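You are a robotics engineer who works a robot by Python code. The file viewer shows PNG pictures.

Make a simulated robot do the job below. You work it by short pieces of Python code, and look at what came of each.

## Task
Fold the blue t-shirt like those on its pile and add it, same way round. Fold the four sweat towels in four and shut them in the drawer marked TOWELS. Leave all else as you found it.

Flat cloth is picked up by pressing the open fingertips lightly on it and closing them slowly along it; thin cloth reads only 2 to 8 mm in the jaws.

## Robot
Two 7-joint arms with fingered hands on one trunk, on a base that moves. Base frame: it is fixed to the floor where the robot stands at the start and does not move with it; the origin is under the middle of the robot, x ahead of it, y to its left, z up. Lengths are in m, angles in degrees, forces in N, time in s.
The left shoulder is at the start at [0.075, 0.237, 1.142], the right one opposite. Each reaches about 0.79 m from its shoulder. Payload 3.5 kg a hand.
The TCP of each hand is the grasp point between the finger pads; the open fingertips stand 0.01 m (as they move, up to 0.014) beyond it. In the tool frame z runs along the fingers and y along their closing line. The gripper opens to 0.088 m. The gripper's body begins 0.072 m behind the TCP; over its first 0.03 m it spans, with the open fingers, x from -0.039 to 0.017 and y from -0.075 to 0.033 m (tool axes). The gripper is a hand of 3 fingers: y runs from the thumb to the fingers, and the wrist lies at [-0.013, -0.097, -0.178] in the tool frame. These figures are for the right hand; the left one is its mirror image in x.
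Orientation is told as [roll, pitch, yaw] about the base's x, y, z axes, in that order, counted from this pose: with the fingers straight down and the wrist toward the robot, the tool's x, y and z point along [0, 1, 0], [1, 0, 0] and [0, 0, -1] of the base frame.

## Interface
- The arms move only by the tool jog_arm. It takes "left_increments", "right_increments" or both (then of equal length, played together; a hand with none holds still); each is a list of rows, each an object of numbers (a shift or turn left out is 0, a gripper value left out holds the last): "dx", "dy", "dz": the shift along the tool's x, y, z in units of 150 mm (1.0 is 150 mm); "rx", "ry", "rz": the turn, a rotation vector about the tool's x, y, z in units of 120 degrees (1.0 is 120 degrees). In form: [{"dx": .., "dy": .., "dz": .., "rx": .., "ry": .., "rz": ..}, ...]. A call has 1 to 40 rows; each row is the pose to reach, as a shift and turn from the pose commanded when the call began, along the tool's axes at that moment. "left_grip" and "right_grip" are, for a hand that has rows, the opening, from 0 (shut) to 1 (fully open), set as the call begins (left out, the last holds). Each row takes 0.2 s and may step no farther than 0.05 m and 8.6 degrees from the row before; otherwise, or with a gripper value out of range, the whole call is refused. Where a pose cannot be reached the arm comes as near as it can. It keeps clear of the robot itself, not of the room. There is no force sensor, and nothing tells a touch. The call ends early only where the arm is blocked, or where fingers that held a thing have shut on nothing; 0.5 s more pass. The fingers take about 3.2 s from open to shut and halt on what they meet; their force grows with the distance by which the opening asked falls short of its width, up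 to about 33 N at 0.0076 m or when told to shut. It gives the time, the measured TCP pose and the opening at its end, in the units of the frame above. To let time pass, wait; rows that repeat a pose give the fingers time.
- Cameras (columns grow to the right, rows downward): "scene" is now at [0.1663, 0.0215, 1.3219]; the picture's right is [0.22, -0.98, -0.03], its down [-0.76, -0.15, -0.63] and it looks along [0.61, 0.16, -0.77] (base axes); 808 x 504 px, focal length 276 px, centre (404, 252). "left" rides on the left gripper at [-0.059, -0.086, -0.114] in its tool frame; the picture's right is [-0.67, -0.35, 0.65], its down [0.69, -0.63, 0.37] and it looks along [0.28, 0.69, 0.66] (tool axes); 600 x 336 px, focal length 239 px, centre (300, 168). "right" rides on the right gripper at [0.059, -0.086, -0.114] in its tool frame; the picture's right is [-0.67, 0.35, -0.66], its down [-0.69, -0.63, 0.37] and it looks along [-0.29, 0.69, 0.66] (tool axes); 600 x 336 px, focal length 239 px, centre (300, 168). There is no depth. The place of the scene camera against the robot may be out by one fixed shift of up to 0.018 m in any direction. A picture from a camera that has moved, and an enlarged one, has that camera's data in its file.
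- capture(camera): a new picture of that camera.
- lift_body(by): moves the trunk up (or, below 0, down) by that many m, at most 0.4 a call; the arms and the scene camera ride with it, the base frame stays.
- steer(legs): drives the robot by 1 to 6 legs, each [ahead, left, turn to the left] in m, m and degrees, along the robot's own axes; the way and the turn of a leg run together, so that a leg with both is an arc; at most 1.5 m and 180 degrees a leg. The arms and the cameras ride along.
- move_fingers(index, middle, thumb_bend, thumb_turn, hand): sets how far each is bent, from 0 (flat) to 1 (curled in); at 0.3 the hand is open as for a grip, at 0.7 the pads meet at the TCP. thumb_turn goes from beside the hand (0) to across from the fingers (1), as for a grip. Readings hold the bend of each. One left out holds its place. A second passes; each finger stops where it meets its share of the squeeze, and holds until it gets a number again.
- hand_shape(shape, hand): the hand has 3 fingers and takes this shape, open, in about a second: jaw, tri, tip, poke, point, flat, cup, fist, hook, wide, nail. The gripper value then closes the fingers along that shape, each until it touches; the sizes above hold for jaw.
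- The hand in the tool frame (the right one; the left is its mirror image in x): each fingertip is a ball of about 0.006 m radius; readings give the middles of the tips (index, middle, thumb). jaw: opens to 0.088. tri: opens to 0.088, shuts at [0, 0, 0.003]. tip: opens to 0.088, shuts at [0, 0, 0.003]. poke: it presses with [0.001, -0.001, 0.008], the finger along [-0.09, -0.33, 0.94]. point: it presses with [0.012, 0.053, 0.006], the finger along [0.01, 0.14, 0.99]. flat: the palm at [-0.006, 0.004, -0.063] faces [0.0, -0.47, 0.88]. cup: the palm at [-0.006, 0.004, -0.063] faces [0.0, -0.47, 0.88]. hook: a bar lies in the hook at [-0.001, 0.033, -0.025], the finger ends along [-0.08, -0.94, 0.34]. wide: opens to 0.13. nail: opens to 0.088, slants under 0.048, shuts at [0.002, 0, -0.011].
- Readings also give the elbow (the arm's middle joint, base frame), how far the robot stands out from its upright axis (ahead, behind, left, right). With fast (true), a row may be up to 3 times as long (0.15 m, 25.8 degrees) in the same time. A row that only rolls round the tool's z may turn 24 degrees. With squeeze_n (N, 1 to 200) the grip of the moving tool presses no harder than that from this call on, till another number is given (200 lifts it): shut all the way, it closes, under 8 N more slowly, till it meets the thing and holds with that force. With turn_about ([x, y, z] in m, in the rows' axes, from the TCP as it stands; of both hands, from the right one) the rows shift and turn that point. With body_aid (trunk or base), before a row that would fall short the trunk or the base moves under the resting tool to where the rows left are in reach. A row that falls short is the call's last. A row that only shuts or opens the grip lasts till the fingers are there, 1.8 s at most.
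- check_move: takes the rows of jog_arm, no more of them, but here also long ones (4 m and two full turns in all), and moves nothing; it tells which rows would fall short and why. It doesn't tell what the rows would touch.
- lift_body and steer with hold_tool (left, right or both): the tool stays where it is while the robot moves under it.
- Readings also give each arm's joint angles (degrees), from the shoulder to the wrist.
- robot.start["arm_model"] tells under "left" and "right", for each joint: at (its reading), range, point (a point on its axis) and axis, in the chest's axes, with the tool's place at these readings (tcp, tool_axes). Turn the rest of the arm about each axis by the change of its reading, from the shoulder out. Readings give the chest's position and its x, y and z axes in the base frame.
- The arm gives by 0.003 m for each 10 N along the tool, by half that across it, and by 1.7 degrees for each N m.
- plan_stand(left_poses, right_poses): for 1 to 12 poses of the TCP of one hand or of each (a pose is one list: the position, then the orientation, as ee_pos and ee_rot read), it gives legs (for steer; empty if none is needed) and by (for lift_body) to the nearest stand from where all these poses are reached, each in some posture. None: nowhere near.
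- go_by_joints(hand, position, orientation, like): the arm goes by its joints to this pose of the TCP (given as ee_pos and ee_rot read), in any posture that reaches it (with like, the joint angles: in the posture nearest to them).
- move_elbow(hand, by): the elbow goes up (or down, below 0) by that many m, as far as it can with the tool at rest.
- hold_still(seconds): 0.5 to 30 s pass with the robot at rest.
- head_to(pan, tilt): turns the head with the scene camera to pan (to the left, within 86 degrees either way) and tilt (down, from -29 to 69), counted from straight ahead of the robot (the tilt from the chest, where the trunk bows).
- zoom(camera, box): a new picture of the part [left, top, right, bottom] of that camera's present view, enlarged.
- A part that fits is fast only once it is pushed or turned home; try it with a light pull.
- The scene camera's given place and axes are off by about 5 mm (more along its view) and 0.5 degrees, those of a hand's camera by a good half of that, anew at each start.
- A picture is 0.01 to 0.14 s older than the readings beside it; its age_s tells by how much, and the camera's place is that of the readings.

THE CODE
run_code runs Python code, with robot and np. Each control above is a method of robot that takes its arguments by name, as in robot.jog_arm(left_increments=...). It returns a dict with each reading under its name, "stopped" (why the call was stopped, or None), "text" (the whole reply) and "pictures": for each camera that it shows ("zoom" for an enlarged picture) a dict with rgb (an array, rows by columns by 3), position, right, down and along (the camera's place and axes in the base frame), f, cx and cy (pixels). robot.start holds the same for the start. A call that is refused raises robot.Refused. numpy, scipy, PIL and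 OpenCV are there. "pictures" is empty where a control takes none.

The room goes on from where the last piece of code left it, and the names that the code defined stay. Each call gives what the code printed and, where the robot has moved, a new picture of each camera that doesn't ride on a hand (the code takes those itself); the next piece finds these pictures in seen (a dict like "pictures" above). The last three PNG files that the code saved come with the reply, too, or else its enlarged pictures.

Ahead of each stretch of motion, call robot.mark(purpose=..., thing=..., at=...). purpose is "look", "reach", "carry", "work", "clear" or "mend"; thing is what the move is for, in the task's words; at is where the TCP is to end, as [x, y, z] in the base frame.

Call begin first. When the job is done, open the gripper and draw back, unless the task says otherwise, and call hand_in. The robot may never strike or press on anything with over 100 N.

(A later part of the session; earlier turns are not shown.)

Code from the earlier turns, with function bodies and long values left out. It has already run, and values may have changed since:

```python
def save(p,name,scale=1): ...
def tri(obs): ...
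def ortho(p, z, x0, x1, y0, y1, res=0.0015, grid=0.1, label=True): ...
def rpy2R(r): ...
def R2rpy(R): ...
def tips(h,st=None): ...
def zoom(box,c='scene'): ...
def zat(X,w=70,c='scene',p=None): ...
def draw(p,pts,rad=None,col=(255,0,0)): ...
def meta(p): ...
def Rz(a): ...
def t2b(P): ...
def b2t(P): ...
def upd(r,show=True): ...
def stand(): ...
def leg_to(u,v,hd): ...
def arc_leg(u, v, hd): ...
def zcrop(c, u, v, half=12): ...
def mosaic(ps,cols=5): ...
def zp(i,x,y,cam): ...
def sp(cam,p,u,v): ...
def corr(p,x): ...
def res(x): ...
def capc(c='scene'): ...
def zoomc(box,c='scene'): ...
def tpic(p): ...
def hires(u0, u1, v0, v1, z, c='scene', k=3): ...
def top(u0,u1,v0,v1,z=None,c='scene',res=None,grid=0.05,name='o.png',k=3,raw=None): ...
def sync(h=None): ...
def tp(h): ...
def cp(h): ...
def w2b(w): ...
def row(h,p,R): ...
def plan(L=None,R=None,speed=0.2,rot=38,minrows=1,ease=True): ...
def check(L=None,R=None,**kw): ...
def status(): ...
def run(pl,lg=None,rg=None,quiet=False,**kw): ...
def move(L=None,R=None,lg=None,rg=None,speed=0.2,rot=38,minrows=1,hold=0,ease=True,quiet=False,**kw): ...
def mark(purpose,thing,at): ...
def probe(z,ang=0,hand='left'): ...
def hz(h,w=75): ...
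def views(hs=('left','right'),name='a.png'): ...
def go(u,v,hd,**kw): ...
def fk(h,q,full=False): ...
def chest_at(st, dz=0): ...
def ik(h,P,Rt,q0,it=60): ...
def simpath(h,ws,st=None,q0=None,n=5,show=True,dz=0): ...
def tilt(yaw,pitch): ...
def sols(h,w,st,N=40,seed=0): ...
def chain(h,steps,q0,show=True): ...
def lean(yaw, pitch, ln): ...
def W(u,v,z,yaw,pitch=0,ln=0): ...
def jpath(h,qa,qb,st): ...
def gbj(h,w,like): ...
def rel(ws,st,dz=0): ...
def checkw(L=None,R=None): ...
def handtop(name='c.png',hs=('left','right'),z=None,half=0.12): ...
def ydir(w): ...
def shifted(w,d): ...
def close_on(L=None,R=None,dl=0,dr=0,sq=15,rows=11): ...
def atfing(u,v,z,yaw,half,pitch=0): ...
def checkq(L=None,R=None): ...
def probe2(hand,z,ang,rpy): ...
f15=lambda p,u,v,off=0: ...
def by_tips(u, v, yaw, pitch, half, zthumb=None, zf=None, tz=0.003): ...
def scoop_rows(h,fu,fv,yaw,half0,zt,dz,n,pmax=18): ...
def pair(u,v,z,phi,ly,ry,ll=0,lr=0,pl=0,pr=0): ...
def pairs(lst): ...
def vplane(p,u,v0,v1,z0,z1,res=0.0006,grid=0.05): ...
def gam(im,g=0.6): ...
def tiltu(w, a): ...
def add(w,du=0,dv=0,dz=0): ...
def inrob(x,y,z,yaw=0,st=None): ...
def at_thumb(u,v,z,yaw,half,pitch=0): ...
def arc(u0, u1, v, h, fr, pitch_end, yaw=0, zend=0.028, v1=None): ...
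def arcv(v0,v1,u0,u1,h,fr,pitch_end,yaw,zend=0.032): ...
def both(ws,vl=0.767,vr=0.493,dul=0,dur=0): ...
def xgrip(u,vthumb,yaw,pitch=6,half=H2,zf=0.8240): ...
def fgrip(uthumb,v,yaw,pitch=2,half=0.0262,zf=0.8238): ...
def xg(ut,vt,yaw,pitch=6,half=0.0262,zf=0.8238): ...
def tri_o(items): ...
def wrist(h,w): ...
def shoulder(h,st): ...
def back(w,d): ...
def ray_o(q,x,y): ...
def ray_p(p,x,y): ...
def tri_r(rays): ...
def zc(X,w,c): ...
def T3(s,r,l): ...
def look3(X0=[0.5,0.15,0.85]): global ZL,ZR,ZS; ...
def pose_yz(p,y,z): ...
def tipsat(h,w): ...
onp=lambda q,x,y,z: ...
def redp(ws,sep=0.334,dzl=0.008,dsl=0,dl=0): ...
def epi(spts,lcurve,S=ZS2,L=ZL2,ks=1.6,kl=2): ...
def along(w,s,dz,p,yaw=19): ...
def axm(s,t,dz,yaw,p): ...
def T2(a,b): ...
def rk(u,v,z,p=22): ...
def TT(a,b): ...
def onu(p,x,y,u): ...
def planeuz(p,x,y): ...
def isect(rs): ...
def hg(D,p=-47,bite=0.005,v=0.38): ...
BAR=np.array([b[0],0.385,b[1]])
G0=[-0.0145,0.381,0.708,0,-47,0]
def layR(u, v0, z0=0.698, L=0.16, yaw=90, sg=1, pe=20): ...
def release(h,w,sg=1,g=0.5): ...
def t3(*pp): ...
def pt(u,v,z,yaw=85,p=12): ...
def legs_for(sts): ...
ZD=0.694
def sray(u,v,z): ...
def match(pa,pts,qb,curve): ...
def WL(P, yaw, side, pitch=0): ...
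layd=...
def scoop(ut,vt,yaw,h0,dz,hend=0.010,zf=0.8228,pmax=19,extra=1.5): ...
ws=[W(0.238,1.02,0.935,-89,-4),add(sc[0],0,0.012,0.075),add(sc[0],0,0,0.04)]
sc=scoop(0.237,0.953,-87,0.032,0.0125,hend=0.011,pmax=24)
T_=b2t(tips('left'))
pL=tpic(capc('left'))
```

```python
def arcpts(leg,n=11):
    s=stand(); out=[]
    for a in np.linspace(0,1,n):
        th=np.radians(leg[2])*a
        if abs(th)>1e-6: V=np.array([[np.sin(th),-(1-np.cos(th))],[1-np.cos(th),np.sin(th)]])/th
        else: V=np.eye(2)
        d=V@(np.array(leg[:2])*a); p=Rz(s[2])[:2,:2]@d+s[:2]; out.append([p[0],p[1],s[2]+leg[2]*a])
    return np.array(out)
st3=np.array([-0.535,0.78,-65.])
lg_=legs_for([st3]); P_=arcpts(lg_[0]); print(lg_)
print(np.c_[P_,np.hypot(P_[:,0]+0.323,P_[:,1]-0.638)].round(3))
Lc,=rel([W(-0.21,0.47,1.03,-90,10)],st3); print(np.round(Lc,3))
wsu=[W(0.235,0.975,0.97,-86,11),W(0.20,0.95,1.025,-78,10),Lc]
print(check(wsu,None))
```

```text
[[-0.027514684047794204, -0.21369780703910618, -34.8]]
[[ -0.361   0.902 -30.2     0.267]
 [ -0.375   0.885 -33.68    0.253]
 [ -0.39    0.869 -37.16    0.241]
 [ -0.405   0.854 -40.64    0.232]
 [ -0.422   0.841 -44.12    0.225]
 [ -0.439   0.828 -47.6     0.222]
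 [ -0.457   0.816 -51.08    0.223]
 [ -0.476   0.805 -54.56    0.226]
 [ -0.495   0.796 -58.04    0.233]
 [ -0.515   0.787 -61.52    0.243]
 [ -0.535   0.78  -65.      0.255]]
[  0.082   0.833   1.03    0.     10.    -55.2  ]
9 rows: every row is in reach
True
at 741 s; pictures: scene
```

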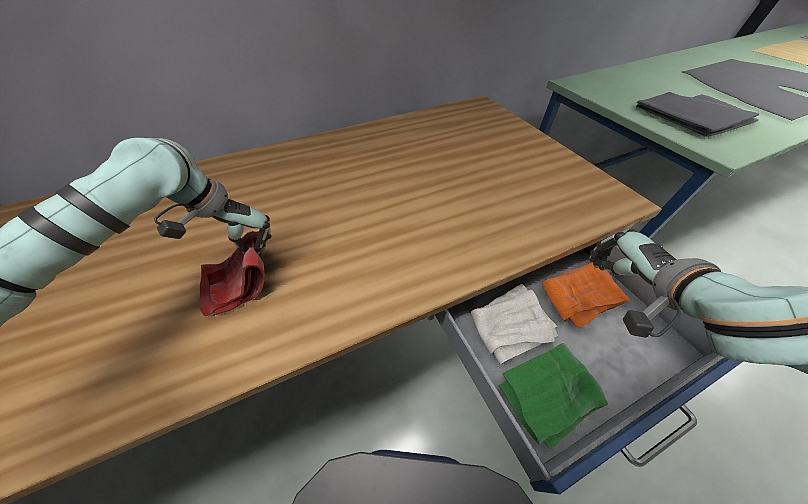

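```python
lg_=legs_for([[-0.465,0.855,-48.],st3]); print(lg_, arcpts(lg_[0]).round(3)[::2])
move(L=wsu,speed=0.13)
T_=b2t(tips('left')); print(np.linalg.norm(T_[0]-T_[2]),np.linalg.norm(T_[1]-T_[2]))
r=upd(robot.steer(legs=lg_)); sync(); status(); print(r['stopped'])
T_=b2t(tips('left')); print(np.linalg.norm(T_[0]-T_[2]),np.linalg.norm(T_[1]-T_[2]))
save(gam(zc([-0.21,0.47,0.95],80,'scene')['rgb']),'a.png',1.4)
pL=tpic(capc('left')); save(pL,'c.png',2)
top(-0.35,0.15,0.10,0.70,z=0.70,name='o.png')
```

```text
[[-0.051081978724534634, -0.10217169358907527, -17.8], [0.023993762437643618, -0.10013417979226572, -17.0]] [[ -0.361   0.902 -30.2  ]
 [ -0.381   0.89  -33.76 ]
 [ -0.401   0.879 -37.32 ]
 [ -0.422   0.87  -40.88 ]
 [ -0.443   0.862 -44.44 ]
 [ -0.465   0.855 -48.   ]]
left at [  0.0815   0.8331   1.0299  -0.2     10.     -55.5   ] err mm [-0.9  0.2 -0.1] w 0.0 elbow [0.109 1.17  1.158] [76.4, 71.5, -44.6, 130.6, 113.2, -102.5, 82.5]
right at [ -0.0864   0.424    0.95     0.3    -25.2    -22.6   ] err mm [-0.1  0.5  0.3] w 0.0 elbow [-0.499  0.371  1.155] [41.3, 94.0, -48.4, 138.4, 28.5, -56.5, 102.4]
t 744.6 stand [ -0.3613   0.902  -30.1   ] chest [-0.3439  0.8932  1.1363] [-0.215, 0.24]
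0.01812705160802497 0.019379886480575665
left at [ -0.2123   0.4699   1.0302   0.       9.9    -89.8   ] err mm [0. 0. 0.] w 0.0 elbow [0.003 0.731 1.158] [76.6, 71.5, -44.8, 130.7, 112.9, -102.6, 83.1]
right at [ -0.5832   0.2297   0.9495   0.3    -25.2    -57.4   ] err mm [0. 0. 0.] w 0.0 elbow [-0.951  0.421  1.155] [41.3, 94.0, -48.4, 138.4, 28.5, -56.5, 102.4]
t 747.9 stand [ -0.5318   0.7778 -64.6   ] chest [-0.5276  0.7619  1.1363] [-0.214, 0.241]
None
0.01750028571195339 0.020508047201037976
at 750 s; pictures: scene, a.png, c.png, o.png
```

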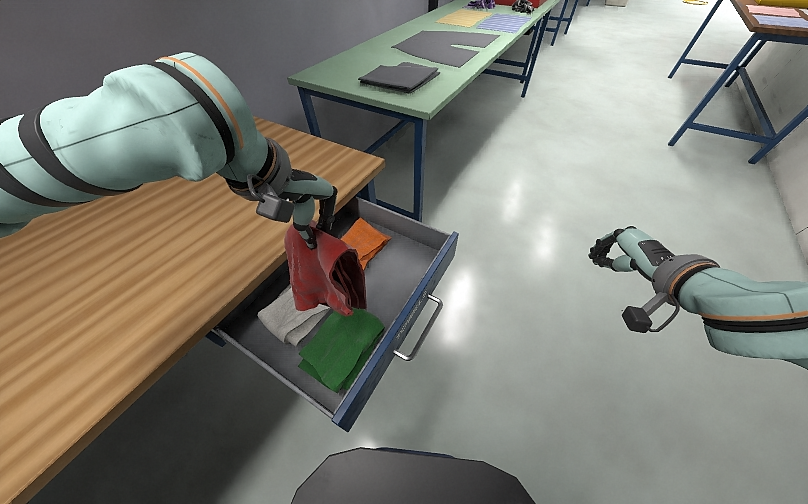

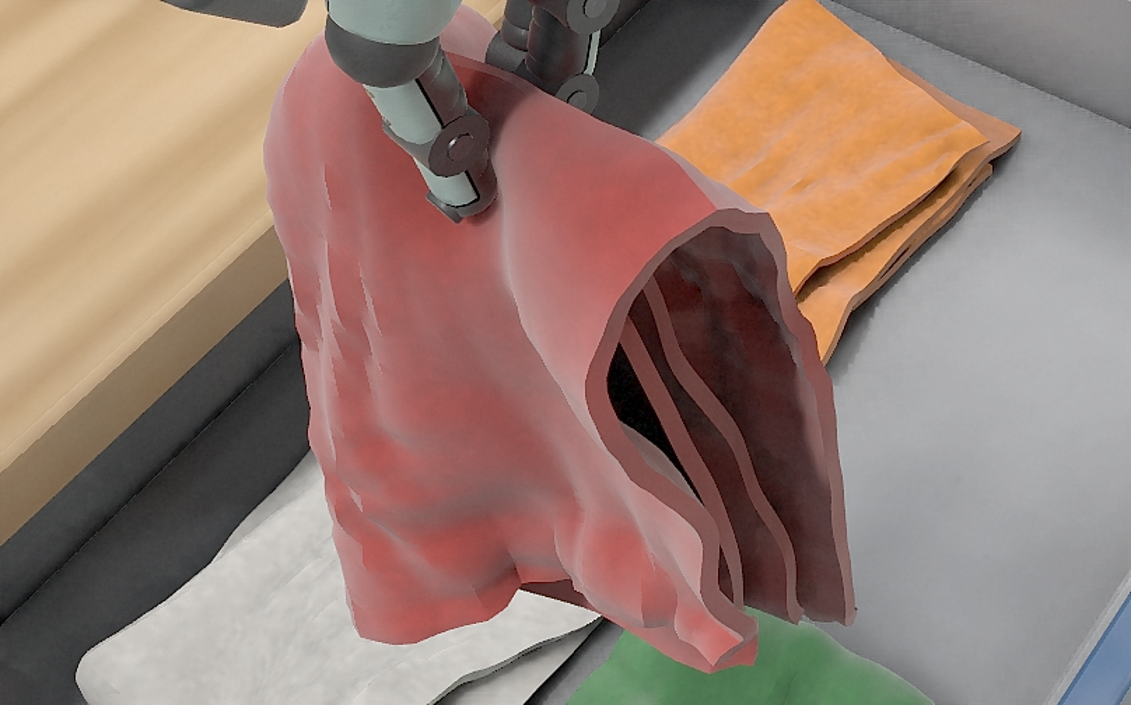

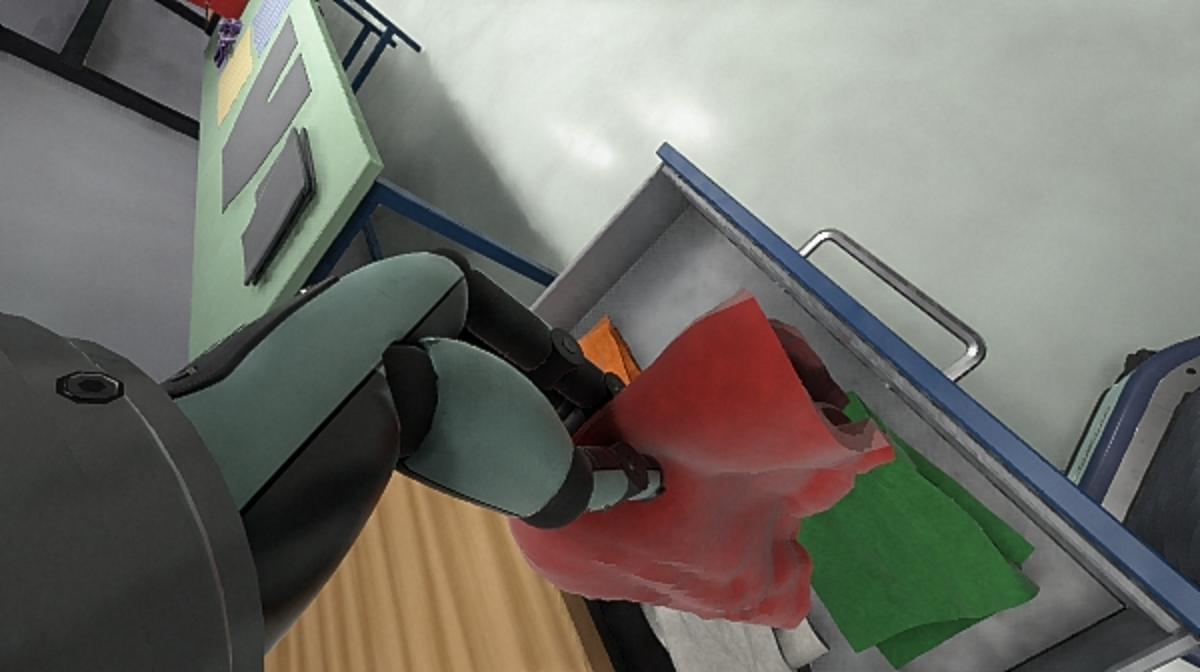

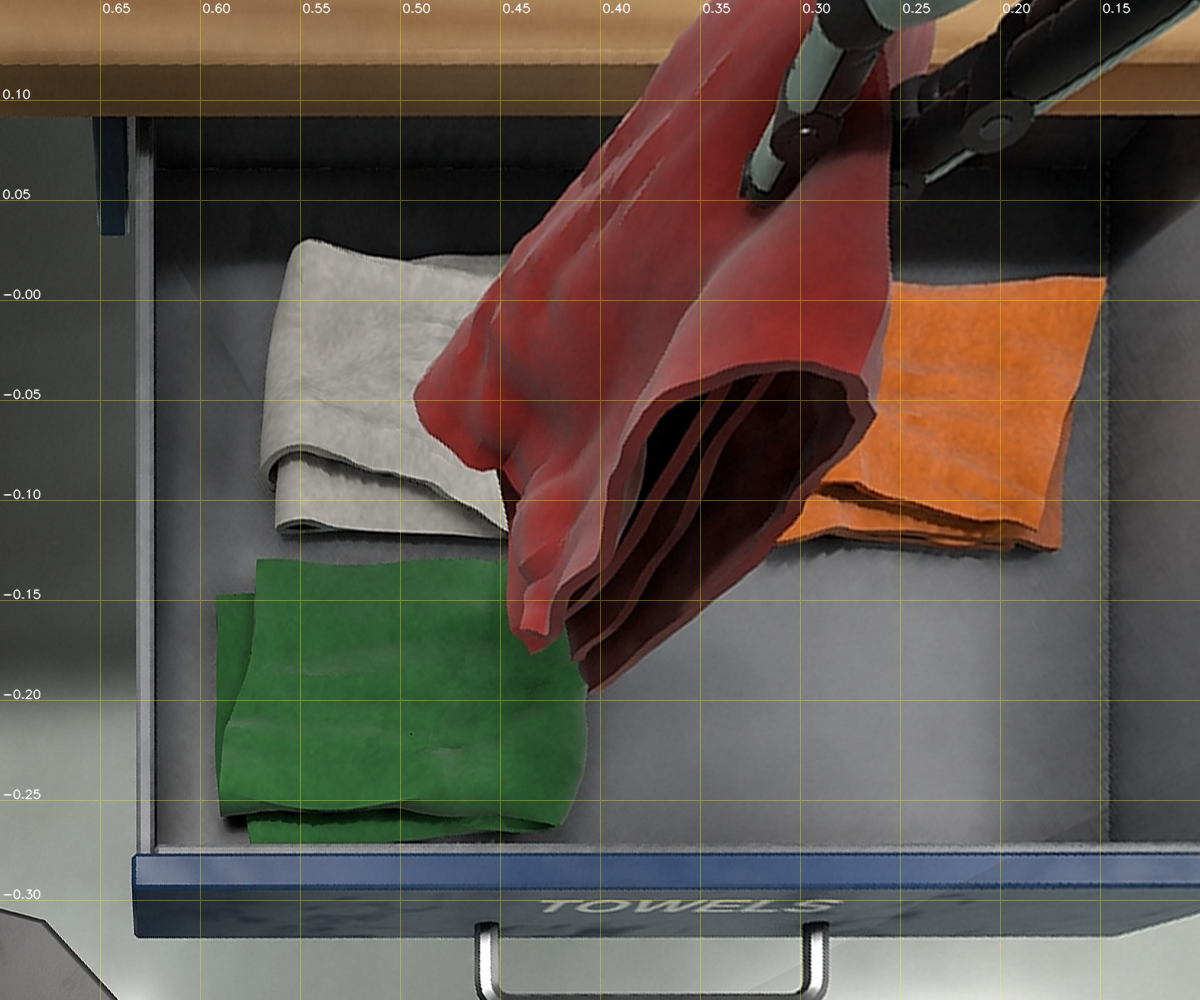

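```python
U=-0.207
lay1=[W(U,0.468,0.94,-90,12),W(U,0.445,0.875,-90,14),W(U,0.385,0.838,-90,16),W(U,0.32,0.80,-90,15)]
lay2=[W(U,0.27,0.762,-90,12),W(U,0.24,0.735,-90,9),W(U,0.226,0.717,-90,7)]
if check(lay1+lay2,None,speed=0.12):
    mark('carry','red sweat towel',lay2[-1])
    move(L=lay1,speed=0.12)
    save(gam(zc([-0.21,0.38,0.76],65,'scene')['rgb']),'a.png',1.4)
    pL=tpic(capc('left')); save(pL,'c.png',2)
```

```text
20 rows: every row is in reach
left at [ -0.2067   0.3201   0.8      0.1     15.2    -90.1   ] err mm [0.3 0.1 0. ] w 0.0 elbow [-0.081  0.634  1.01 ] [63.2, 36.9, -55.7, 84.4, 77.7, -84.6, 54.7]
right at [ -0.5825   0.2301   0.9498   0.3    -25.2    -57.4   ] err mm [0.7 0.4 0.3] w 0.0 elbow [-0.951  0.421  1.155] [41.3, 94.1, -48.3, 138.6, 28.6, -56.6, 102.5]
t 753.4 stand [ -0.5317   0.7778 -64.6   ] chest [-0.5265  0.7618  1.1358] [-0.214, 0.241]
at 754 s; pictures: scene, a.png, c.png
```

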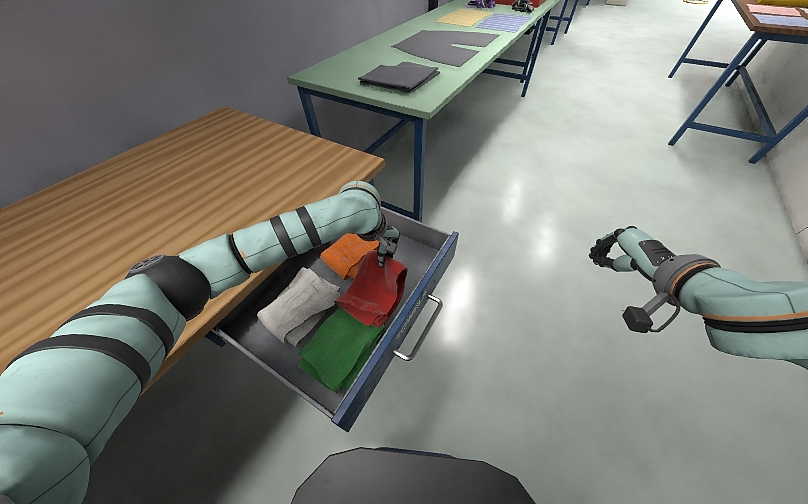

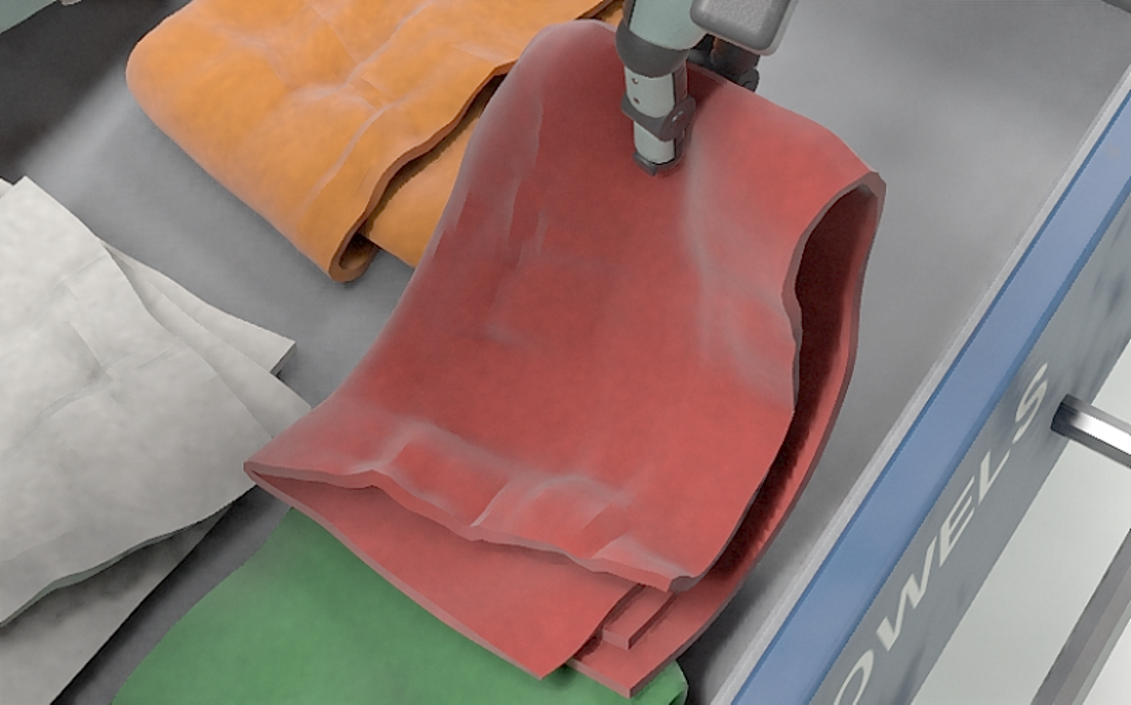

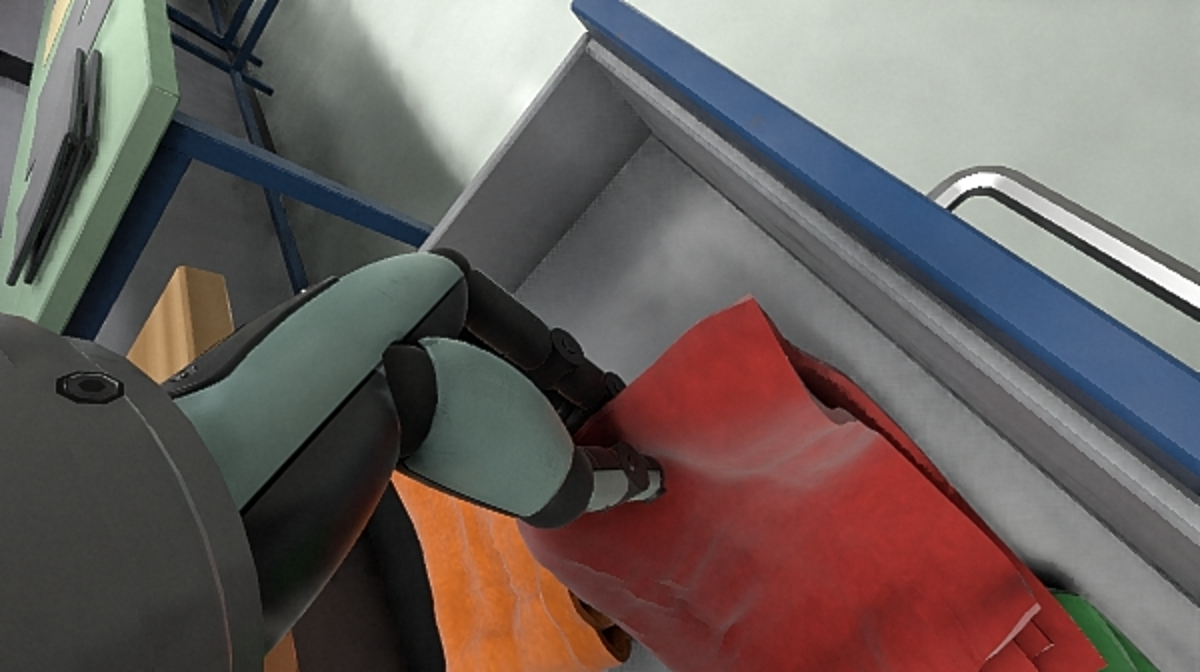

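```python
print(onp(pL,652,135,ZD),onp(pL,520,285,ZD),onp(pL,590,42,0.77),onp(pL,440,235,0.77))
wall=onp(pL,520,285,ZD)[1]
assert wall<0.158
move(L=lay2,speed=0.1)
print(b2t(tips('left')).round(4))
save(gam(zc([-0.21,0.30,0.72],60,'scene')['rgb']),'a.png',1.4)
pL=tpic(capc('left')); save(pL,'c.png',2)
top(-0.35,0.0,0.10,0.50,z=0.71,name='o.png')
```

```text
[-0.2909  0.1485  0.694 ] [-0.1579  0.1473  0.694 ] [-0.2969  0.1472  0.77  ] [-0.1675  0.1462  0.77  ]
left at [ -0.2066   0.2255   0.7174  -0.1      7.     -90.1   ] err mm [ 0.4 -0.5  0.4] w 0.0 elbow [-0.171  0.577  0.989] [66.6, 16.7, -55.5, 42.9, 66.0, -54.9, 27.8]
right at [ -0.5826   0.2301   0.9499   0.3    -25.2    -57.4   ] err mm [0.6 0.3 0.4] w 0.0 elbow [-0.951  0.421  1.155] [41.3, 94.1, -48.3, 138.6, 28.6, -56.6, 102.5]
t 755.5 stand [ -0.5317   0.7778 -64.6   ] chest [-0.5271  0.7617  1.1359] [-0.214, 0.241]
[[-0.2117  0.2258  0.7146]
 [-0.1962  0.2234  0.7115]
 [-0.2051  0.241   0.7157]]
at 756 s; pictures: scene, a.png, c.png, o.png
```

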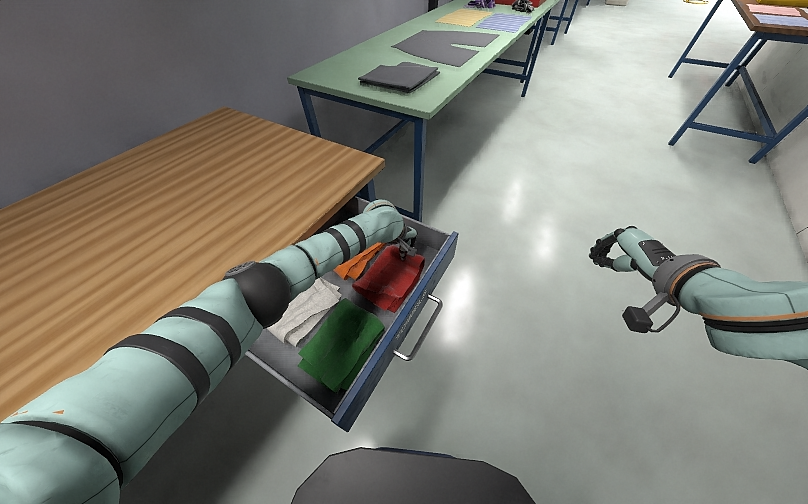

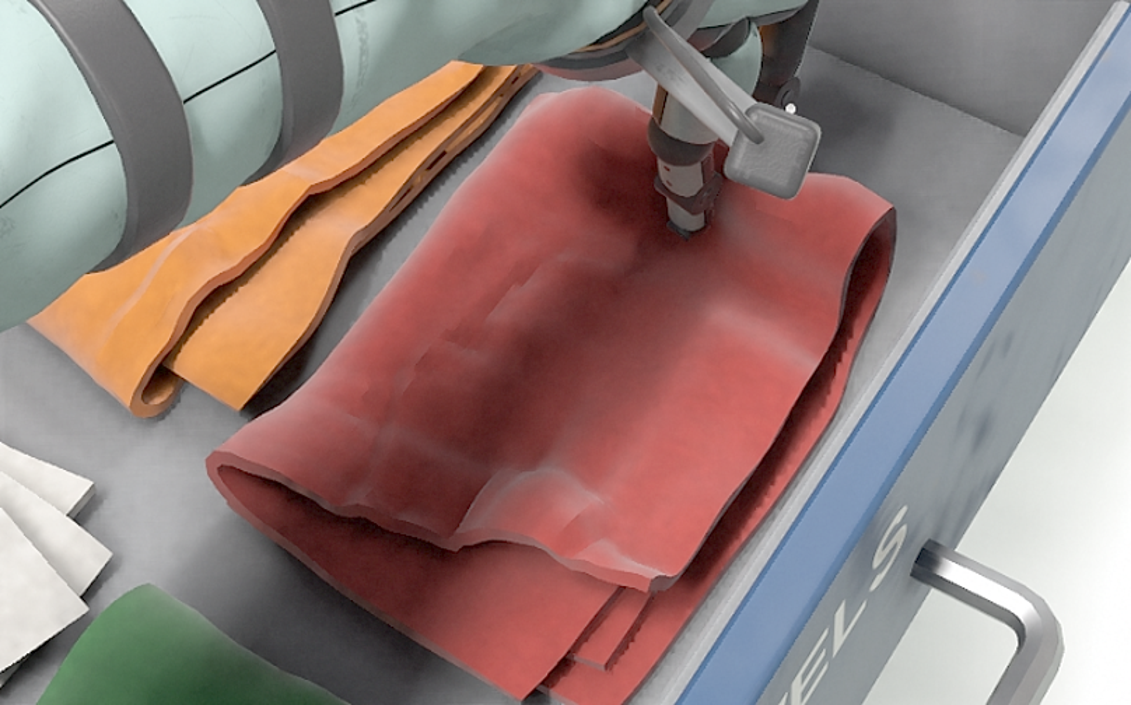

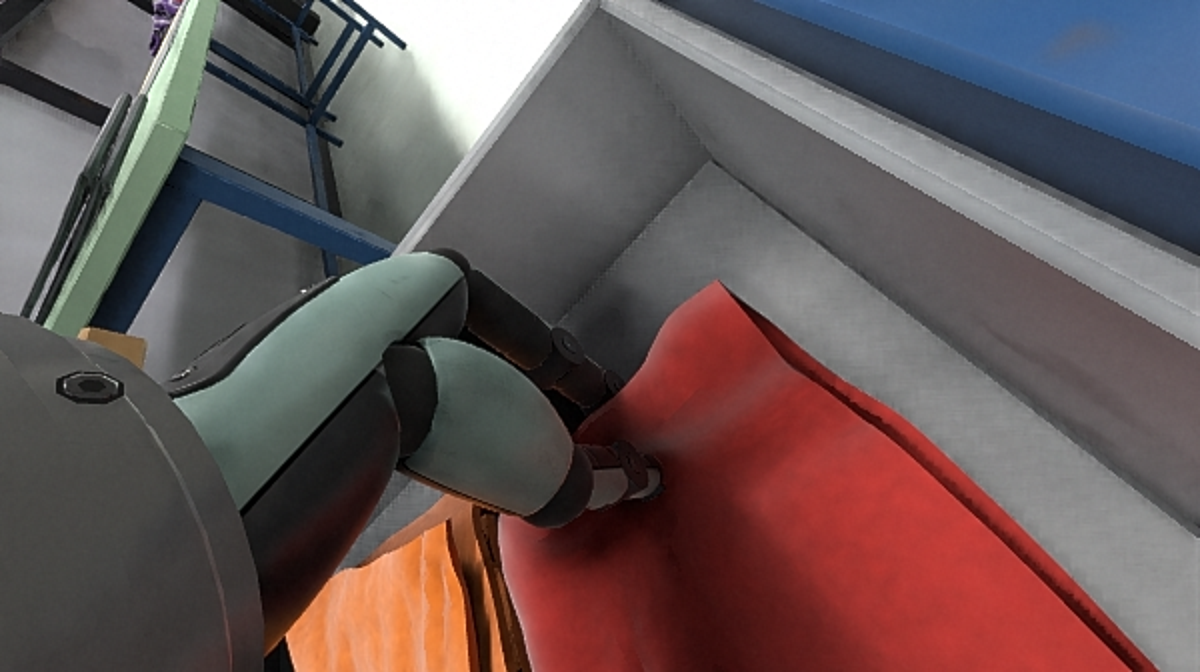

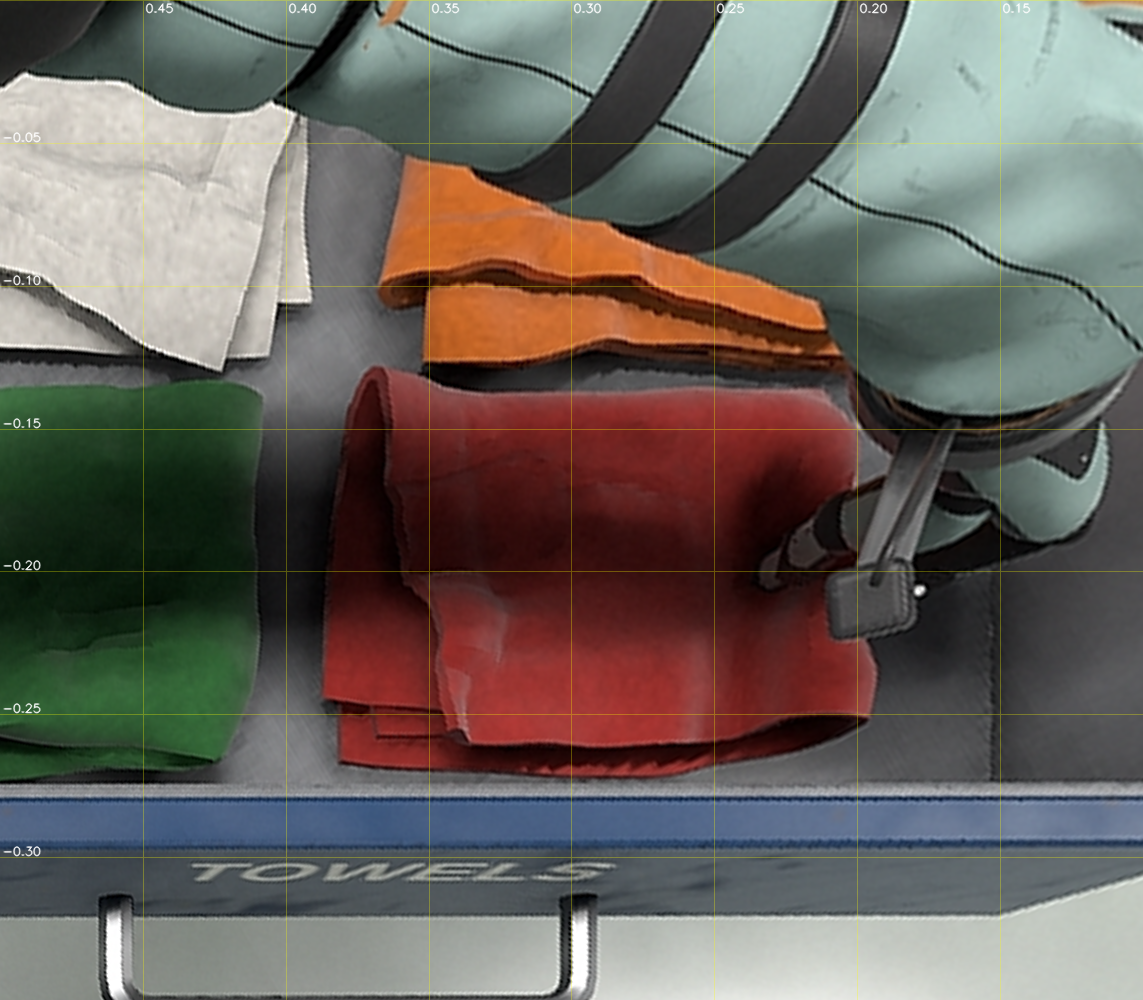

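```python
w=lay2[-1]
mark('clear','red sweat towel',W(U,0.25,0.86,-90,2))
move(L=[W(U,0.213,0.717,-90,5)],lg=0.46,minrows=8,ease=False,quiet=True)
print(b2t(tips('left')).round(4))
move(L=[W(U,0.209,0.735,-90,3),W(U,0.212,0.775,-90,2),W(U,0.235,0.83,-90,2)],speed=0.1)
pL=tpic(capc('left')); save(pL,'c.png',2)
save(gam(zc([-0.21,0.30,0.72],60,'scene')['rgb']),'a.png',1.4)
top(-0.35,0.0,0.10,0.50,z=0.71,name='o.png')
```

```text
[[-0.2107  0.1867  0.711 ]
 [-0.1965  0.1871  0.7116]
 [-0.2054  0.2402  0.7165]]
left at [ -0.2066   0.2358   0.8299  -0.1      2.     -90.    ] err mm [ 0.4  0.8 -0.1] w 0.0412 elbow [-0.108  0.604  1.013] [66.7, 30.1, -51.4, 72.5, 66.9, -71.2, 45.6]
right at [ -0.5825   0.2297   0.9497   0.3    -25.1    -57.4   ] err mm [0.7 0.  0.2] w 0.0 elbow [-0.951  0.421  1.155] [41.3, 94.1, -48.3, 138.6, 28.6, -56.6, 102.5]
t 760.3 stand [ -0.5317   0.7778 -64.6   ] chest [-0.5267  0.7615  1.1358] [-0.214, 0.241]
at 760 s; pictures: scene, c.png, a.png, o.png
```

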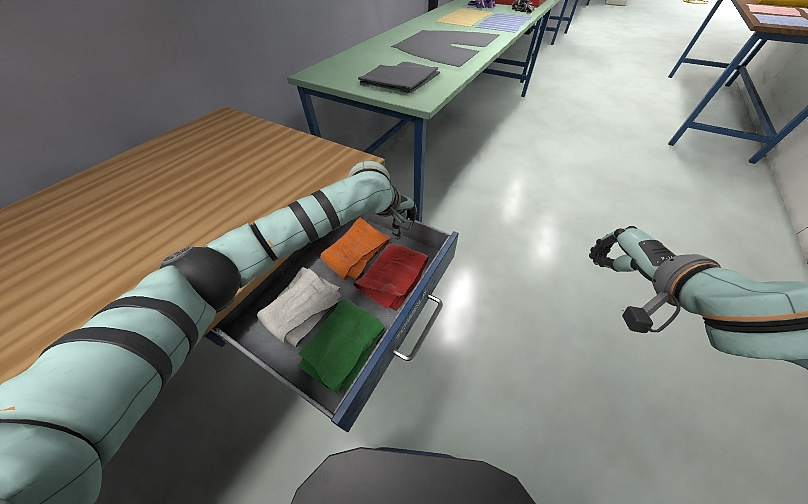

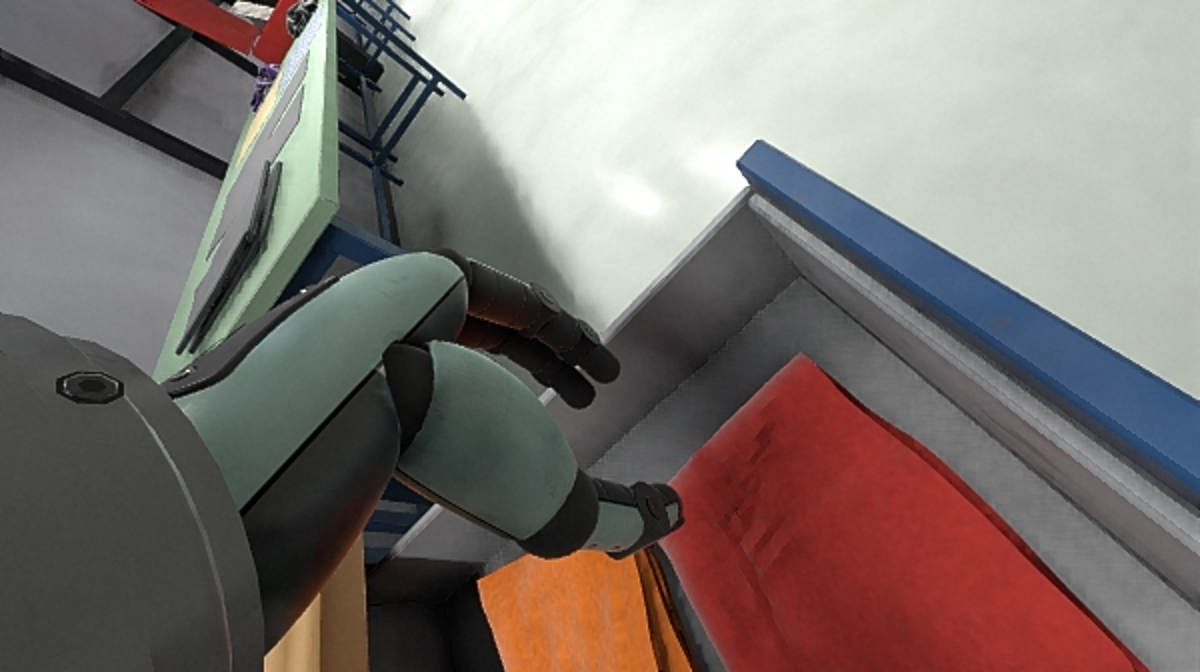

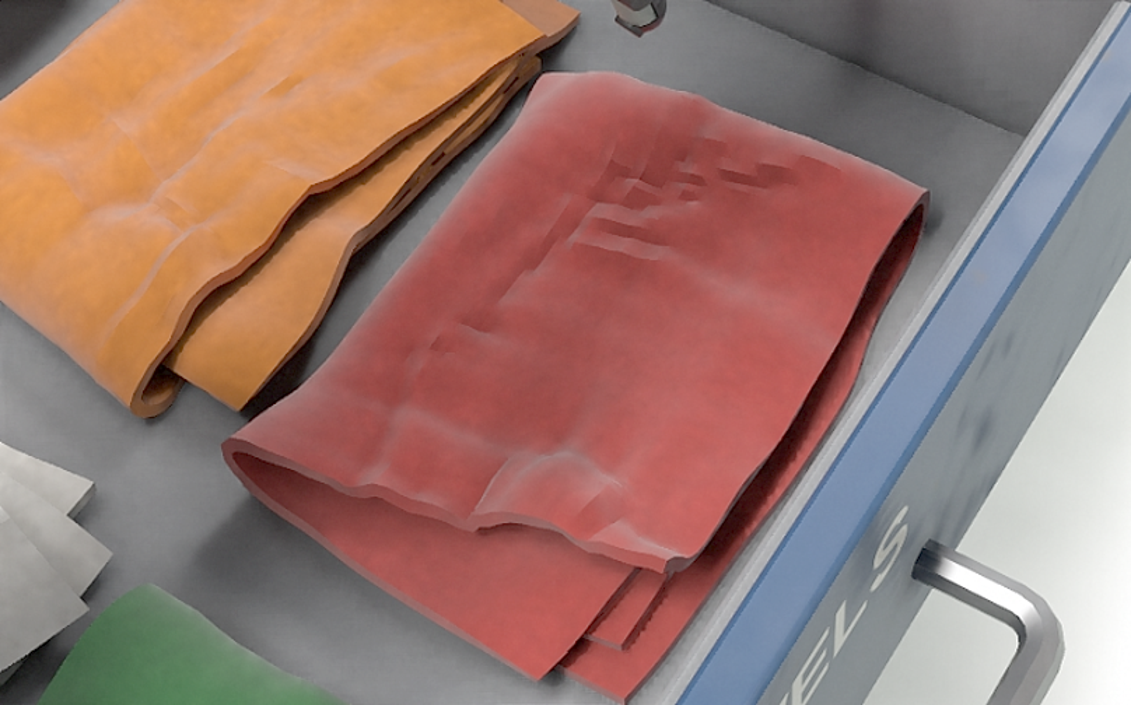

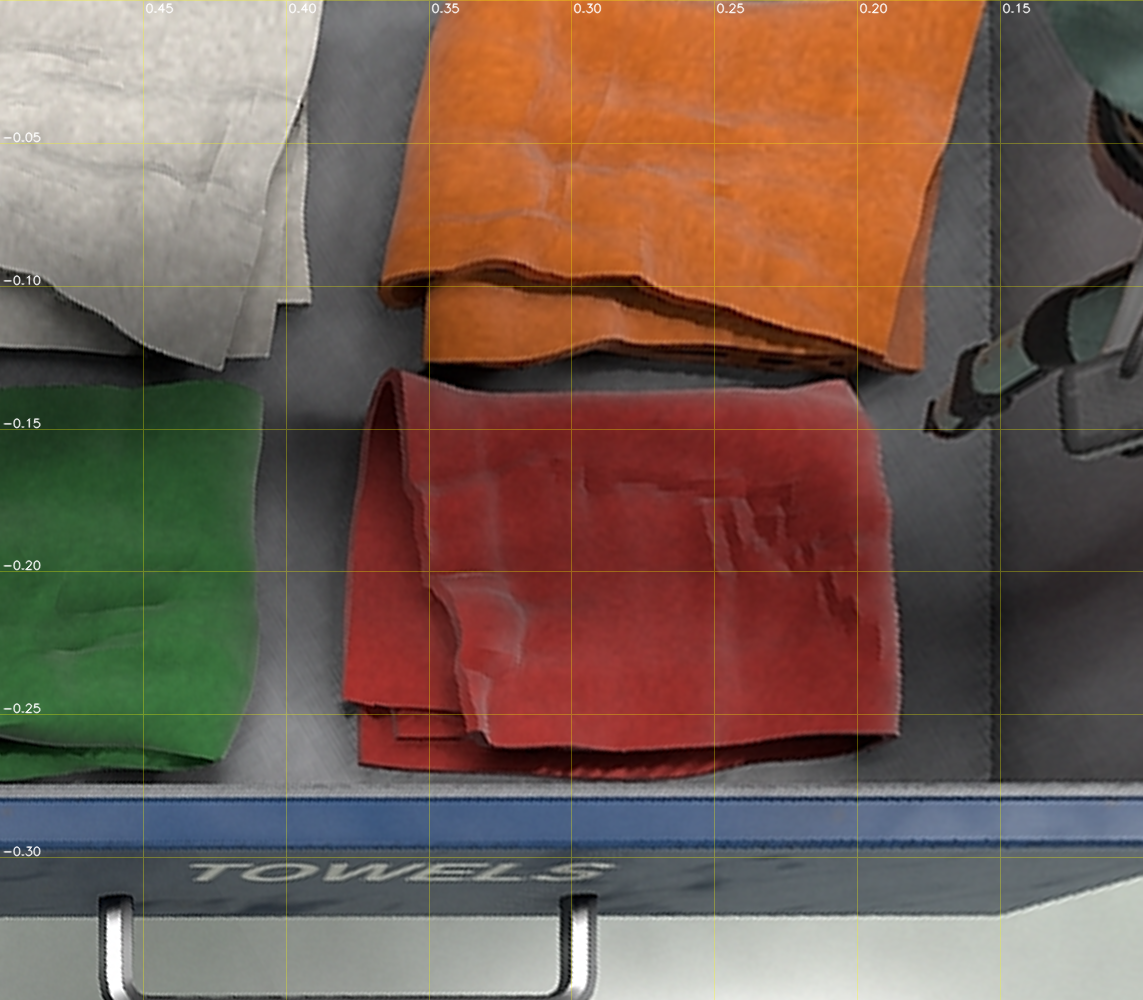

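```python
print(BAR, G0 if 'G0' in globals() else None)
s=stand()
for hd in (-40,-35,-28):
    st4=np.array([s[0],s[1],hd]); print(hd)
    preH=back(hg(0.34,v=0.385),0.07)
    seqH=[preH,hg(0.34,v=0.385),hg(0.17,v=0.385),hg(0.0,v=0.385)]
    Rn,=rel([preH],st4); q1,_=simpath('right',[Rn],show=False)
    simpath('right',seqH,st=st4,q0=q1)
    print(checkq(None,rel(seqH,st4)))
```

```text
[-0.022   0.385   0.7178] [-0.0145, 0.381, 0.708, 0, -47, 0]
-40
r [ -0.41    0.385   0.762   0.    -47.      0.   ] [   9.   73.  -61.  114. -103.  -44.  169.] err 0.000 elbow [-0.8   0.33  1.01]
r [ -0.358   0.385   0.714   0.    -47.      0.   ] [  18.   61.  -67.  101. -103.  -43.  169.] err 0.000 elbow [-0.76  0.33  0.96]
r [ -0.188   0.385   0.714   0.    -47.      0.   ] [ 35.  39. -65.  82. -98. -28. 161.] err 0.000 elbow [-0.63  0.34  0.91]
r [ -0.018   0.385   0.714   0.    -47.      0.   ] [ 57.  15. -73.  44. -94. -27. 169.] err 0.023 elbow [-0.46  0.4   0.94]
every row is in reach
-35
r [ -0.41    0.385   0.762   0.    -47.      0.   ] [   0.   74.  -56.  115. -101.  -48.  169.] err 0.000 elbow [-0.79  0.32  1.03]
r [ -0.358   0.385   0.714   0.    -47.      0.   ] [   9.   63.  -60.  103. -104.  -44.  169.] err 0.000 elbow [-0.75  0.33  0.97]
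r [ -0.188   0.385   0.714   0.    -47.      0.   ] [ 28.  43. -58.  86. -98. -27. 158.] err 0.000 elbow [-0.63  0.34  0.91]
r [ -0.018   0.385   0.714   0.    -47.      0.   ] [ 53.  21. -70.  48. -94. -28. 169.] err 0.013 elbow [-0.46  0.38  0.93]
every row is in reach
-28
r [ -0.41    0.385   0.762   0.    -47.      0.   ] [ -5.  79. -60. 116. -92. -61. 169.] err 0.000 elbow [-0.75  0.29  1.05]
r [ -0.358   0.385   0.714   0.    -47.      0.   ] [  4.  67. -62. 105. -95. -55. 168.] err 0.000 elbow [-0.72  0.3   0.99]
r [ -0.188   0.385   0.714   0.    -47.      0.   ] [ 24.  50. -60.  91. -87. -36. 155.] err 0.000 elbow [-0.61  0.31  0.93]
r [ -0.018   0.385   0.714   0.    -47.      0.   ] [ 49.  30. -69.  55. -90. -32. 169.] err 0.001 elbow [-0.45  0.36  0.93]
every row is in reach
at 760 s; pictures: scene
```

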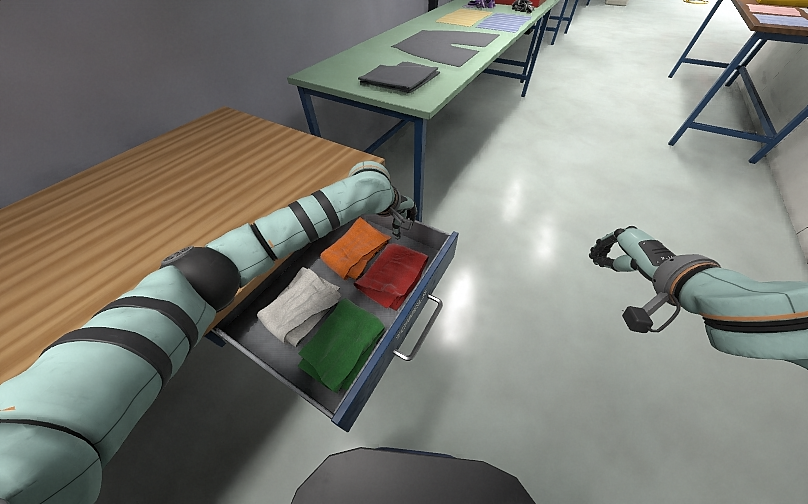

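```python
st4=np.array([s[0],s[1],-25.])
preH=back(hg(0.34,v=0.382),0.075)
Rn,=rel([preH],st4); print(np.round(Rn,3))
seqH=[preH,hg(0.34,v=0.382),hg(0.17,v=0.382),hg(-0.008,v=0.382)]
print(checkq(None,rel(seqH,st4)))
mark('clear','red sweat towel',W(-0.205,0.40,0.89,-90,0))
move(L=[W(-0.205,0.40,0.89,-88,0)],speed=0.2)
pL=tpic(capc('left')); save(pL,'c.png',2)
qs=zc([-0.23,0.35,0.715],36,'scene'); save(gam(qs['rgb']),'a.png')
```

```text
[ -0.693   0.397   0.766   0.    -47.    -39.6  ]
every row is in reach
left at [ -0.2039   0.4004   0.8901   0.       0.2    -88.    ] err mm [1.1 0.4 0.1] w 0.0412 elbow [-0.018  0.724  1.037] [54.7, 56.8, -48.1, 122.0, 71.0, -86.7, 73.3]
right at [ -0.5821   0.23     0.9498   0.3    -25.1    -57.3   ] err mm [1.1 0.3 0.3] w 0.0 elbow [-0.951  0.421  1.155] [41.3, 94.0, -48.4, 138.4, 28.6, -56.5, 102.4]
t 762.7 stand [ -0.5317   0.7778 -64.6   ] chest [-0.5265  0.7624  1.1362] [-0.214, 0.241]
at 763 s; pictures: scene, c.png, a.png
```

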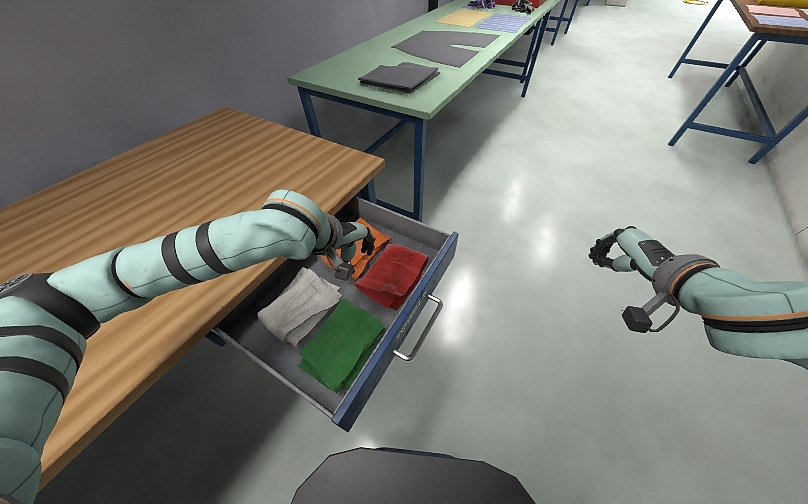

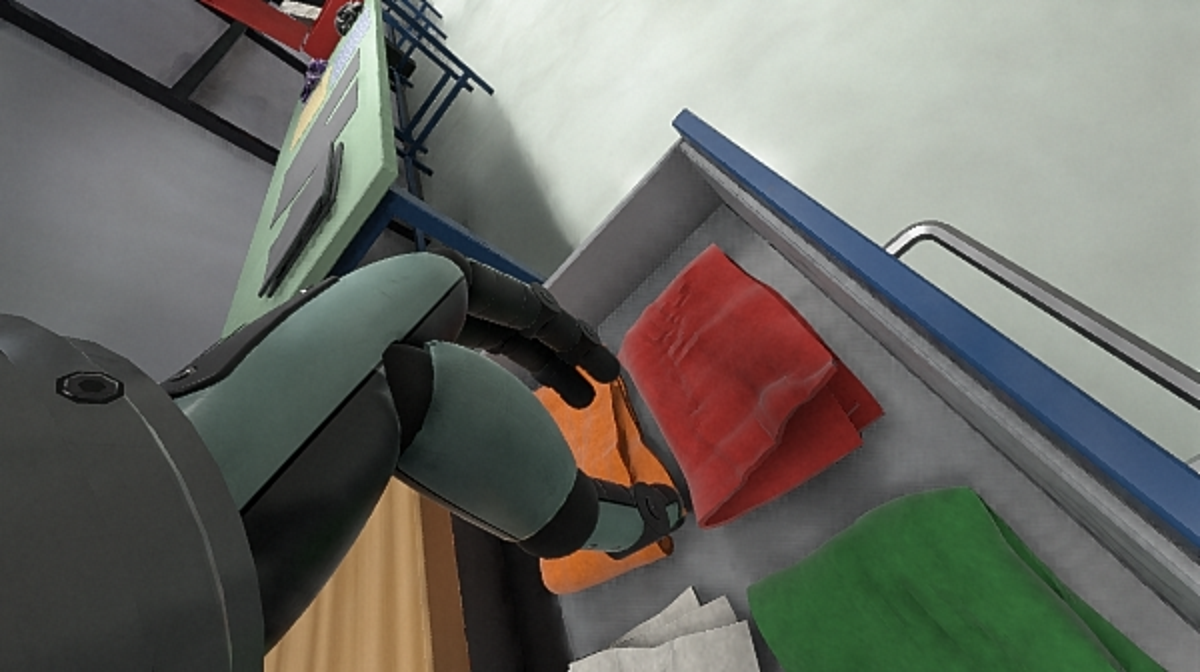

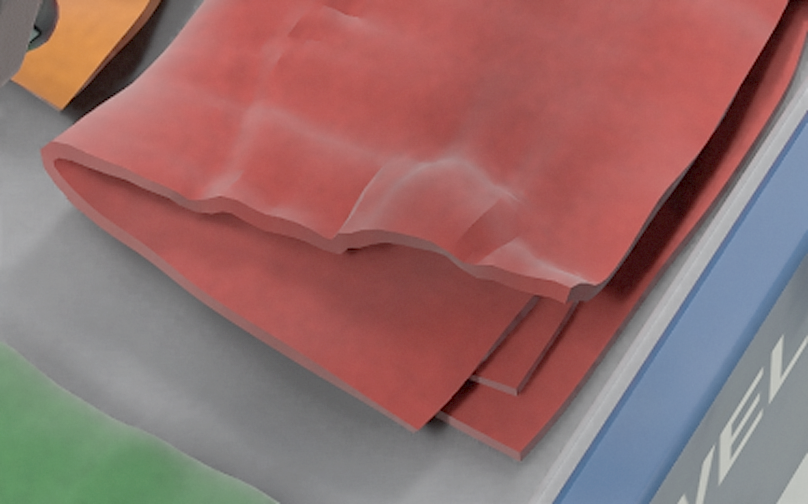

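```python
for nm,a,b in [('top',(835,363),(580,293)),('L2',(862,445),(416,428)),('L3',(858,404),(517,390)),('L4',(884,413),(520,456)),('foldend',(703,526),(47,160))]:
    print(nm,tri_r([ray_p(pL,a[0]/2,a[1]/2),ray_p(qs,*b)]))
z1=zc([-0.22,0.33,0.715],75,'left'); save(z1['rgb'],'c.png',2)
```

```text
top (array([-0.2646,  0.346 ,  0.7313]), [0.0028, 0.0028])
L2 (array([-0.2458,  0.3862,  0.7181]), [0.0031, 0.0031])
L3 (array([-0.2583,  0.3645,  0.7115]), [0.003, 0.003])
L4 (array([-0.2654,  0.3752,  0.7057]), [0.0028, 0.0028])
foldend (array([-0.1659,  0.3955,  0.7781]), [0.0017, 0.0017])
at 763 s; pictures: c.png
```

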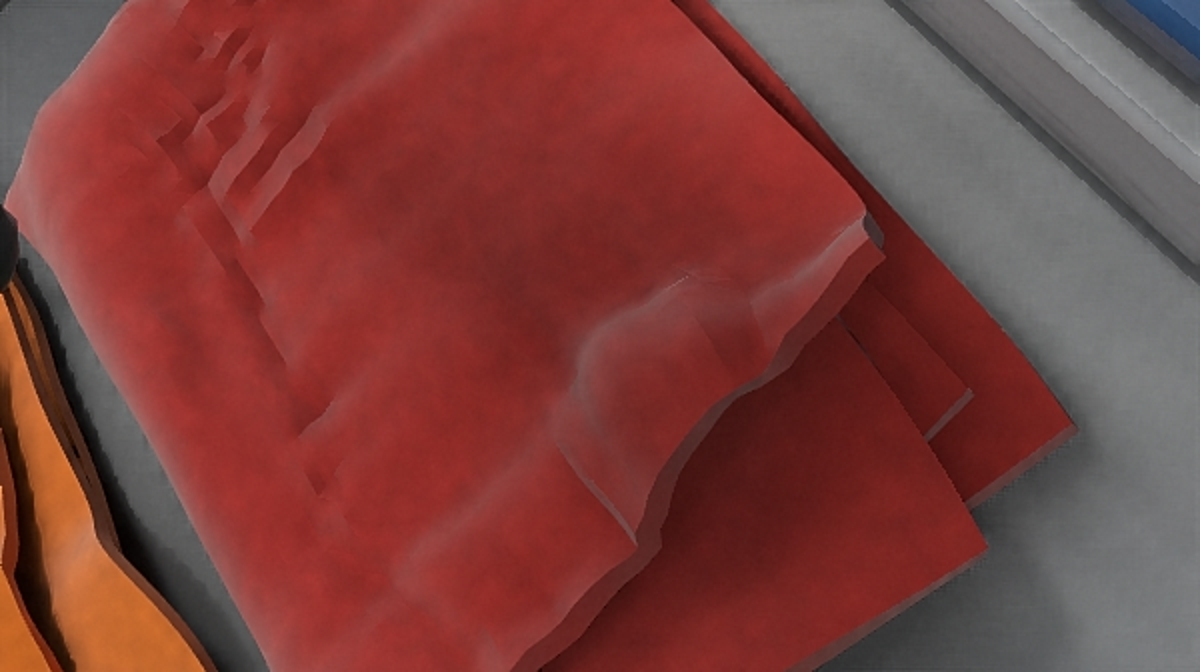

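```python
for z in (0.72,0.735,0.75,0.778):
    o,d=ray_p(qs,47,160); X=o+d*(z-o[2])/d[2]
    print(z,onp(pL,703,526,z),X.round(4))
pR=tpic(capc('right')); save(pR,'b.png',2)
z1=zc([-0.16,0.37,0.725],40,'left'); save(z1['rgb'],'c.png',1.5)
q_=zc([-0.16,0.37,0.725],22,'scene'); save(gam(q_['rgb']),'a.png')
```

```text
0.72 [-0.1391  0.3753  0.72  ] [-0.1368  0.3693  0.72  ]
0.735 [-0.1458  0.3809  0.735 ] [-0.1445  0.3757  0.735 ]
0.75 [-0.1524  0.3865  0.75  ] [-0.1523  0.3821  0.75  ]
0.778 [-0.1649  0.3969  0.778 ] [-0.1668  0.394   0.778 ]
at 763 s; pictures: b.png, c.png, a.png
```

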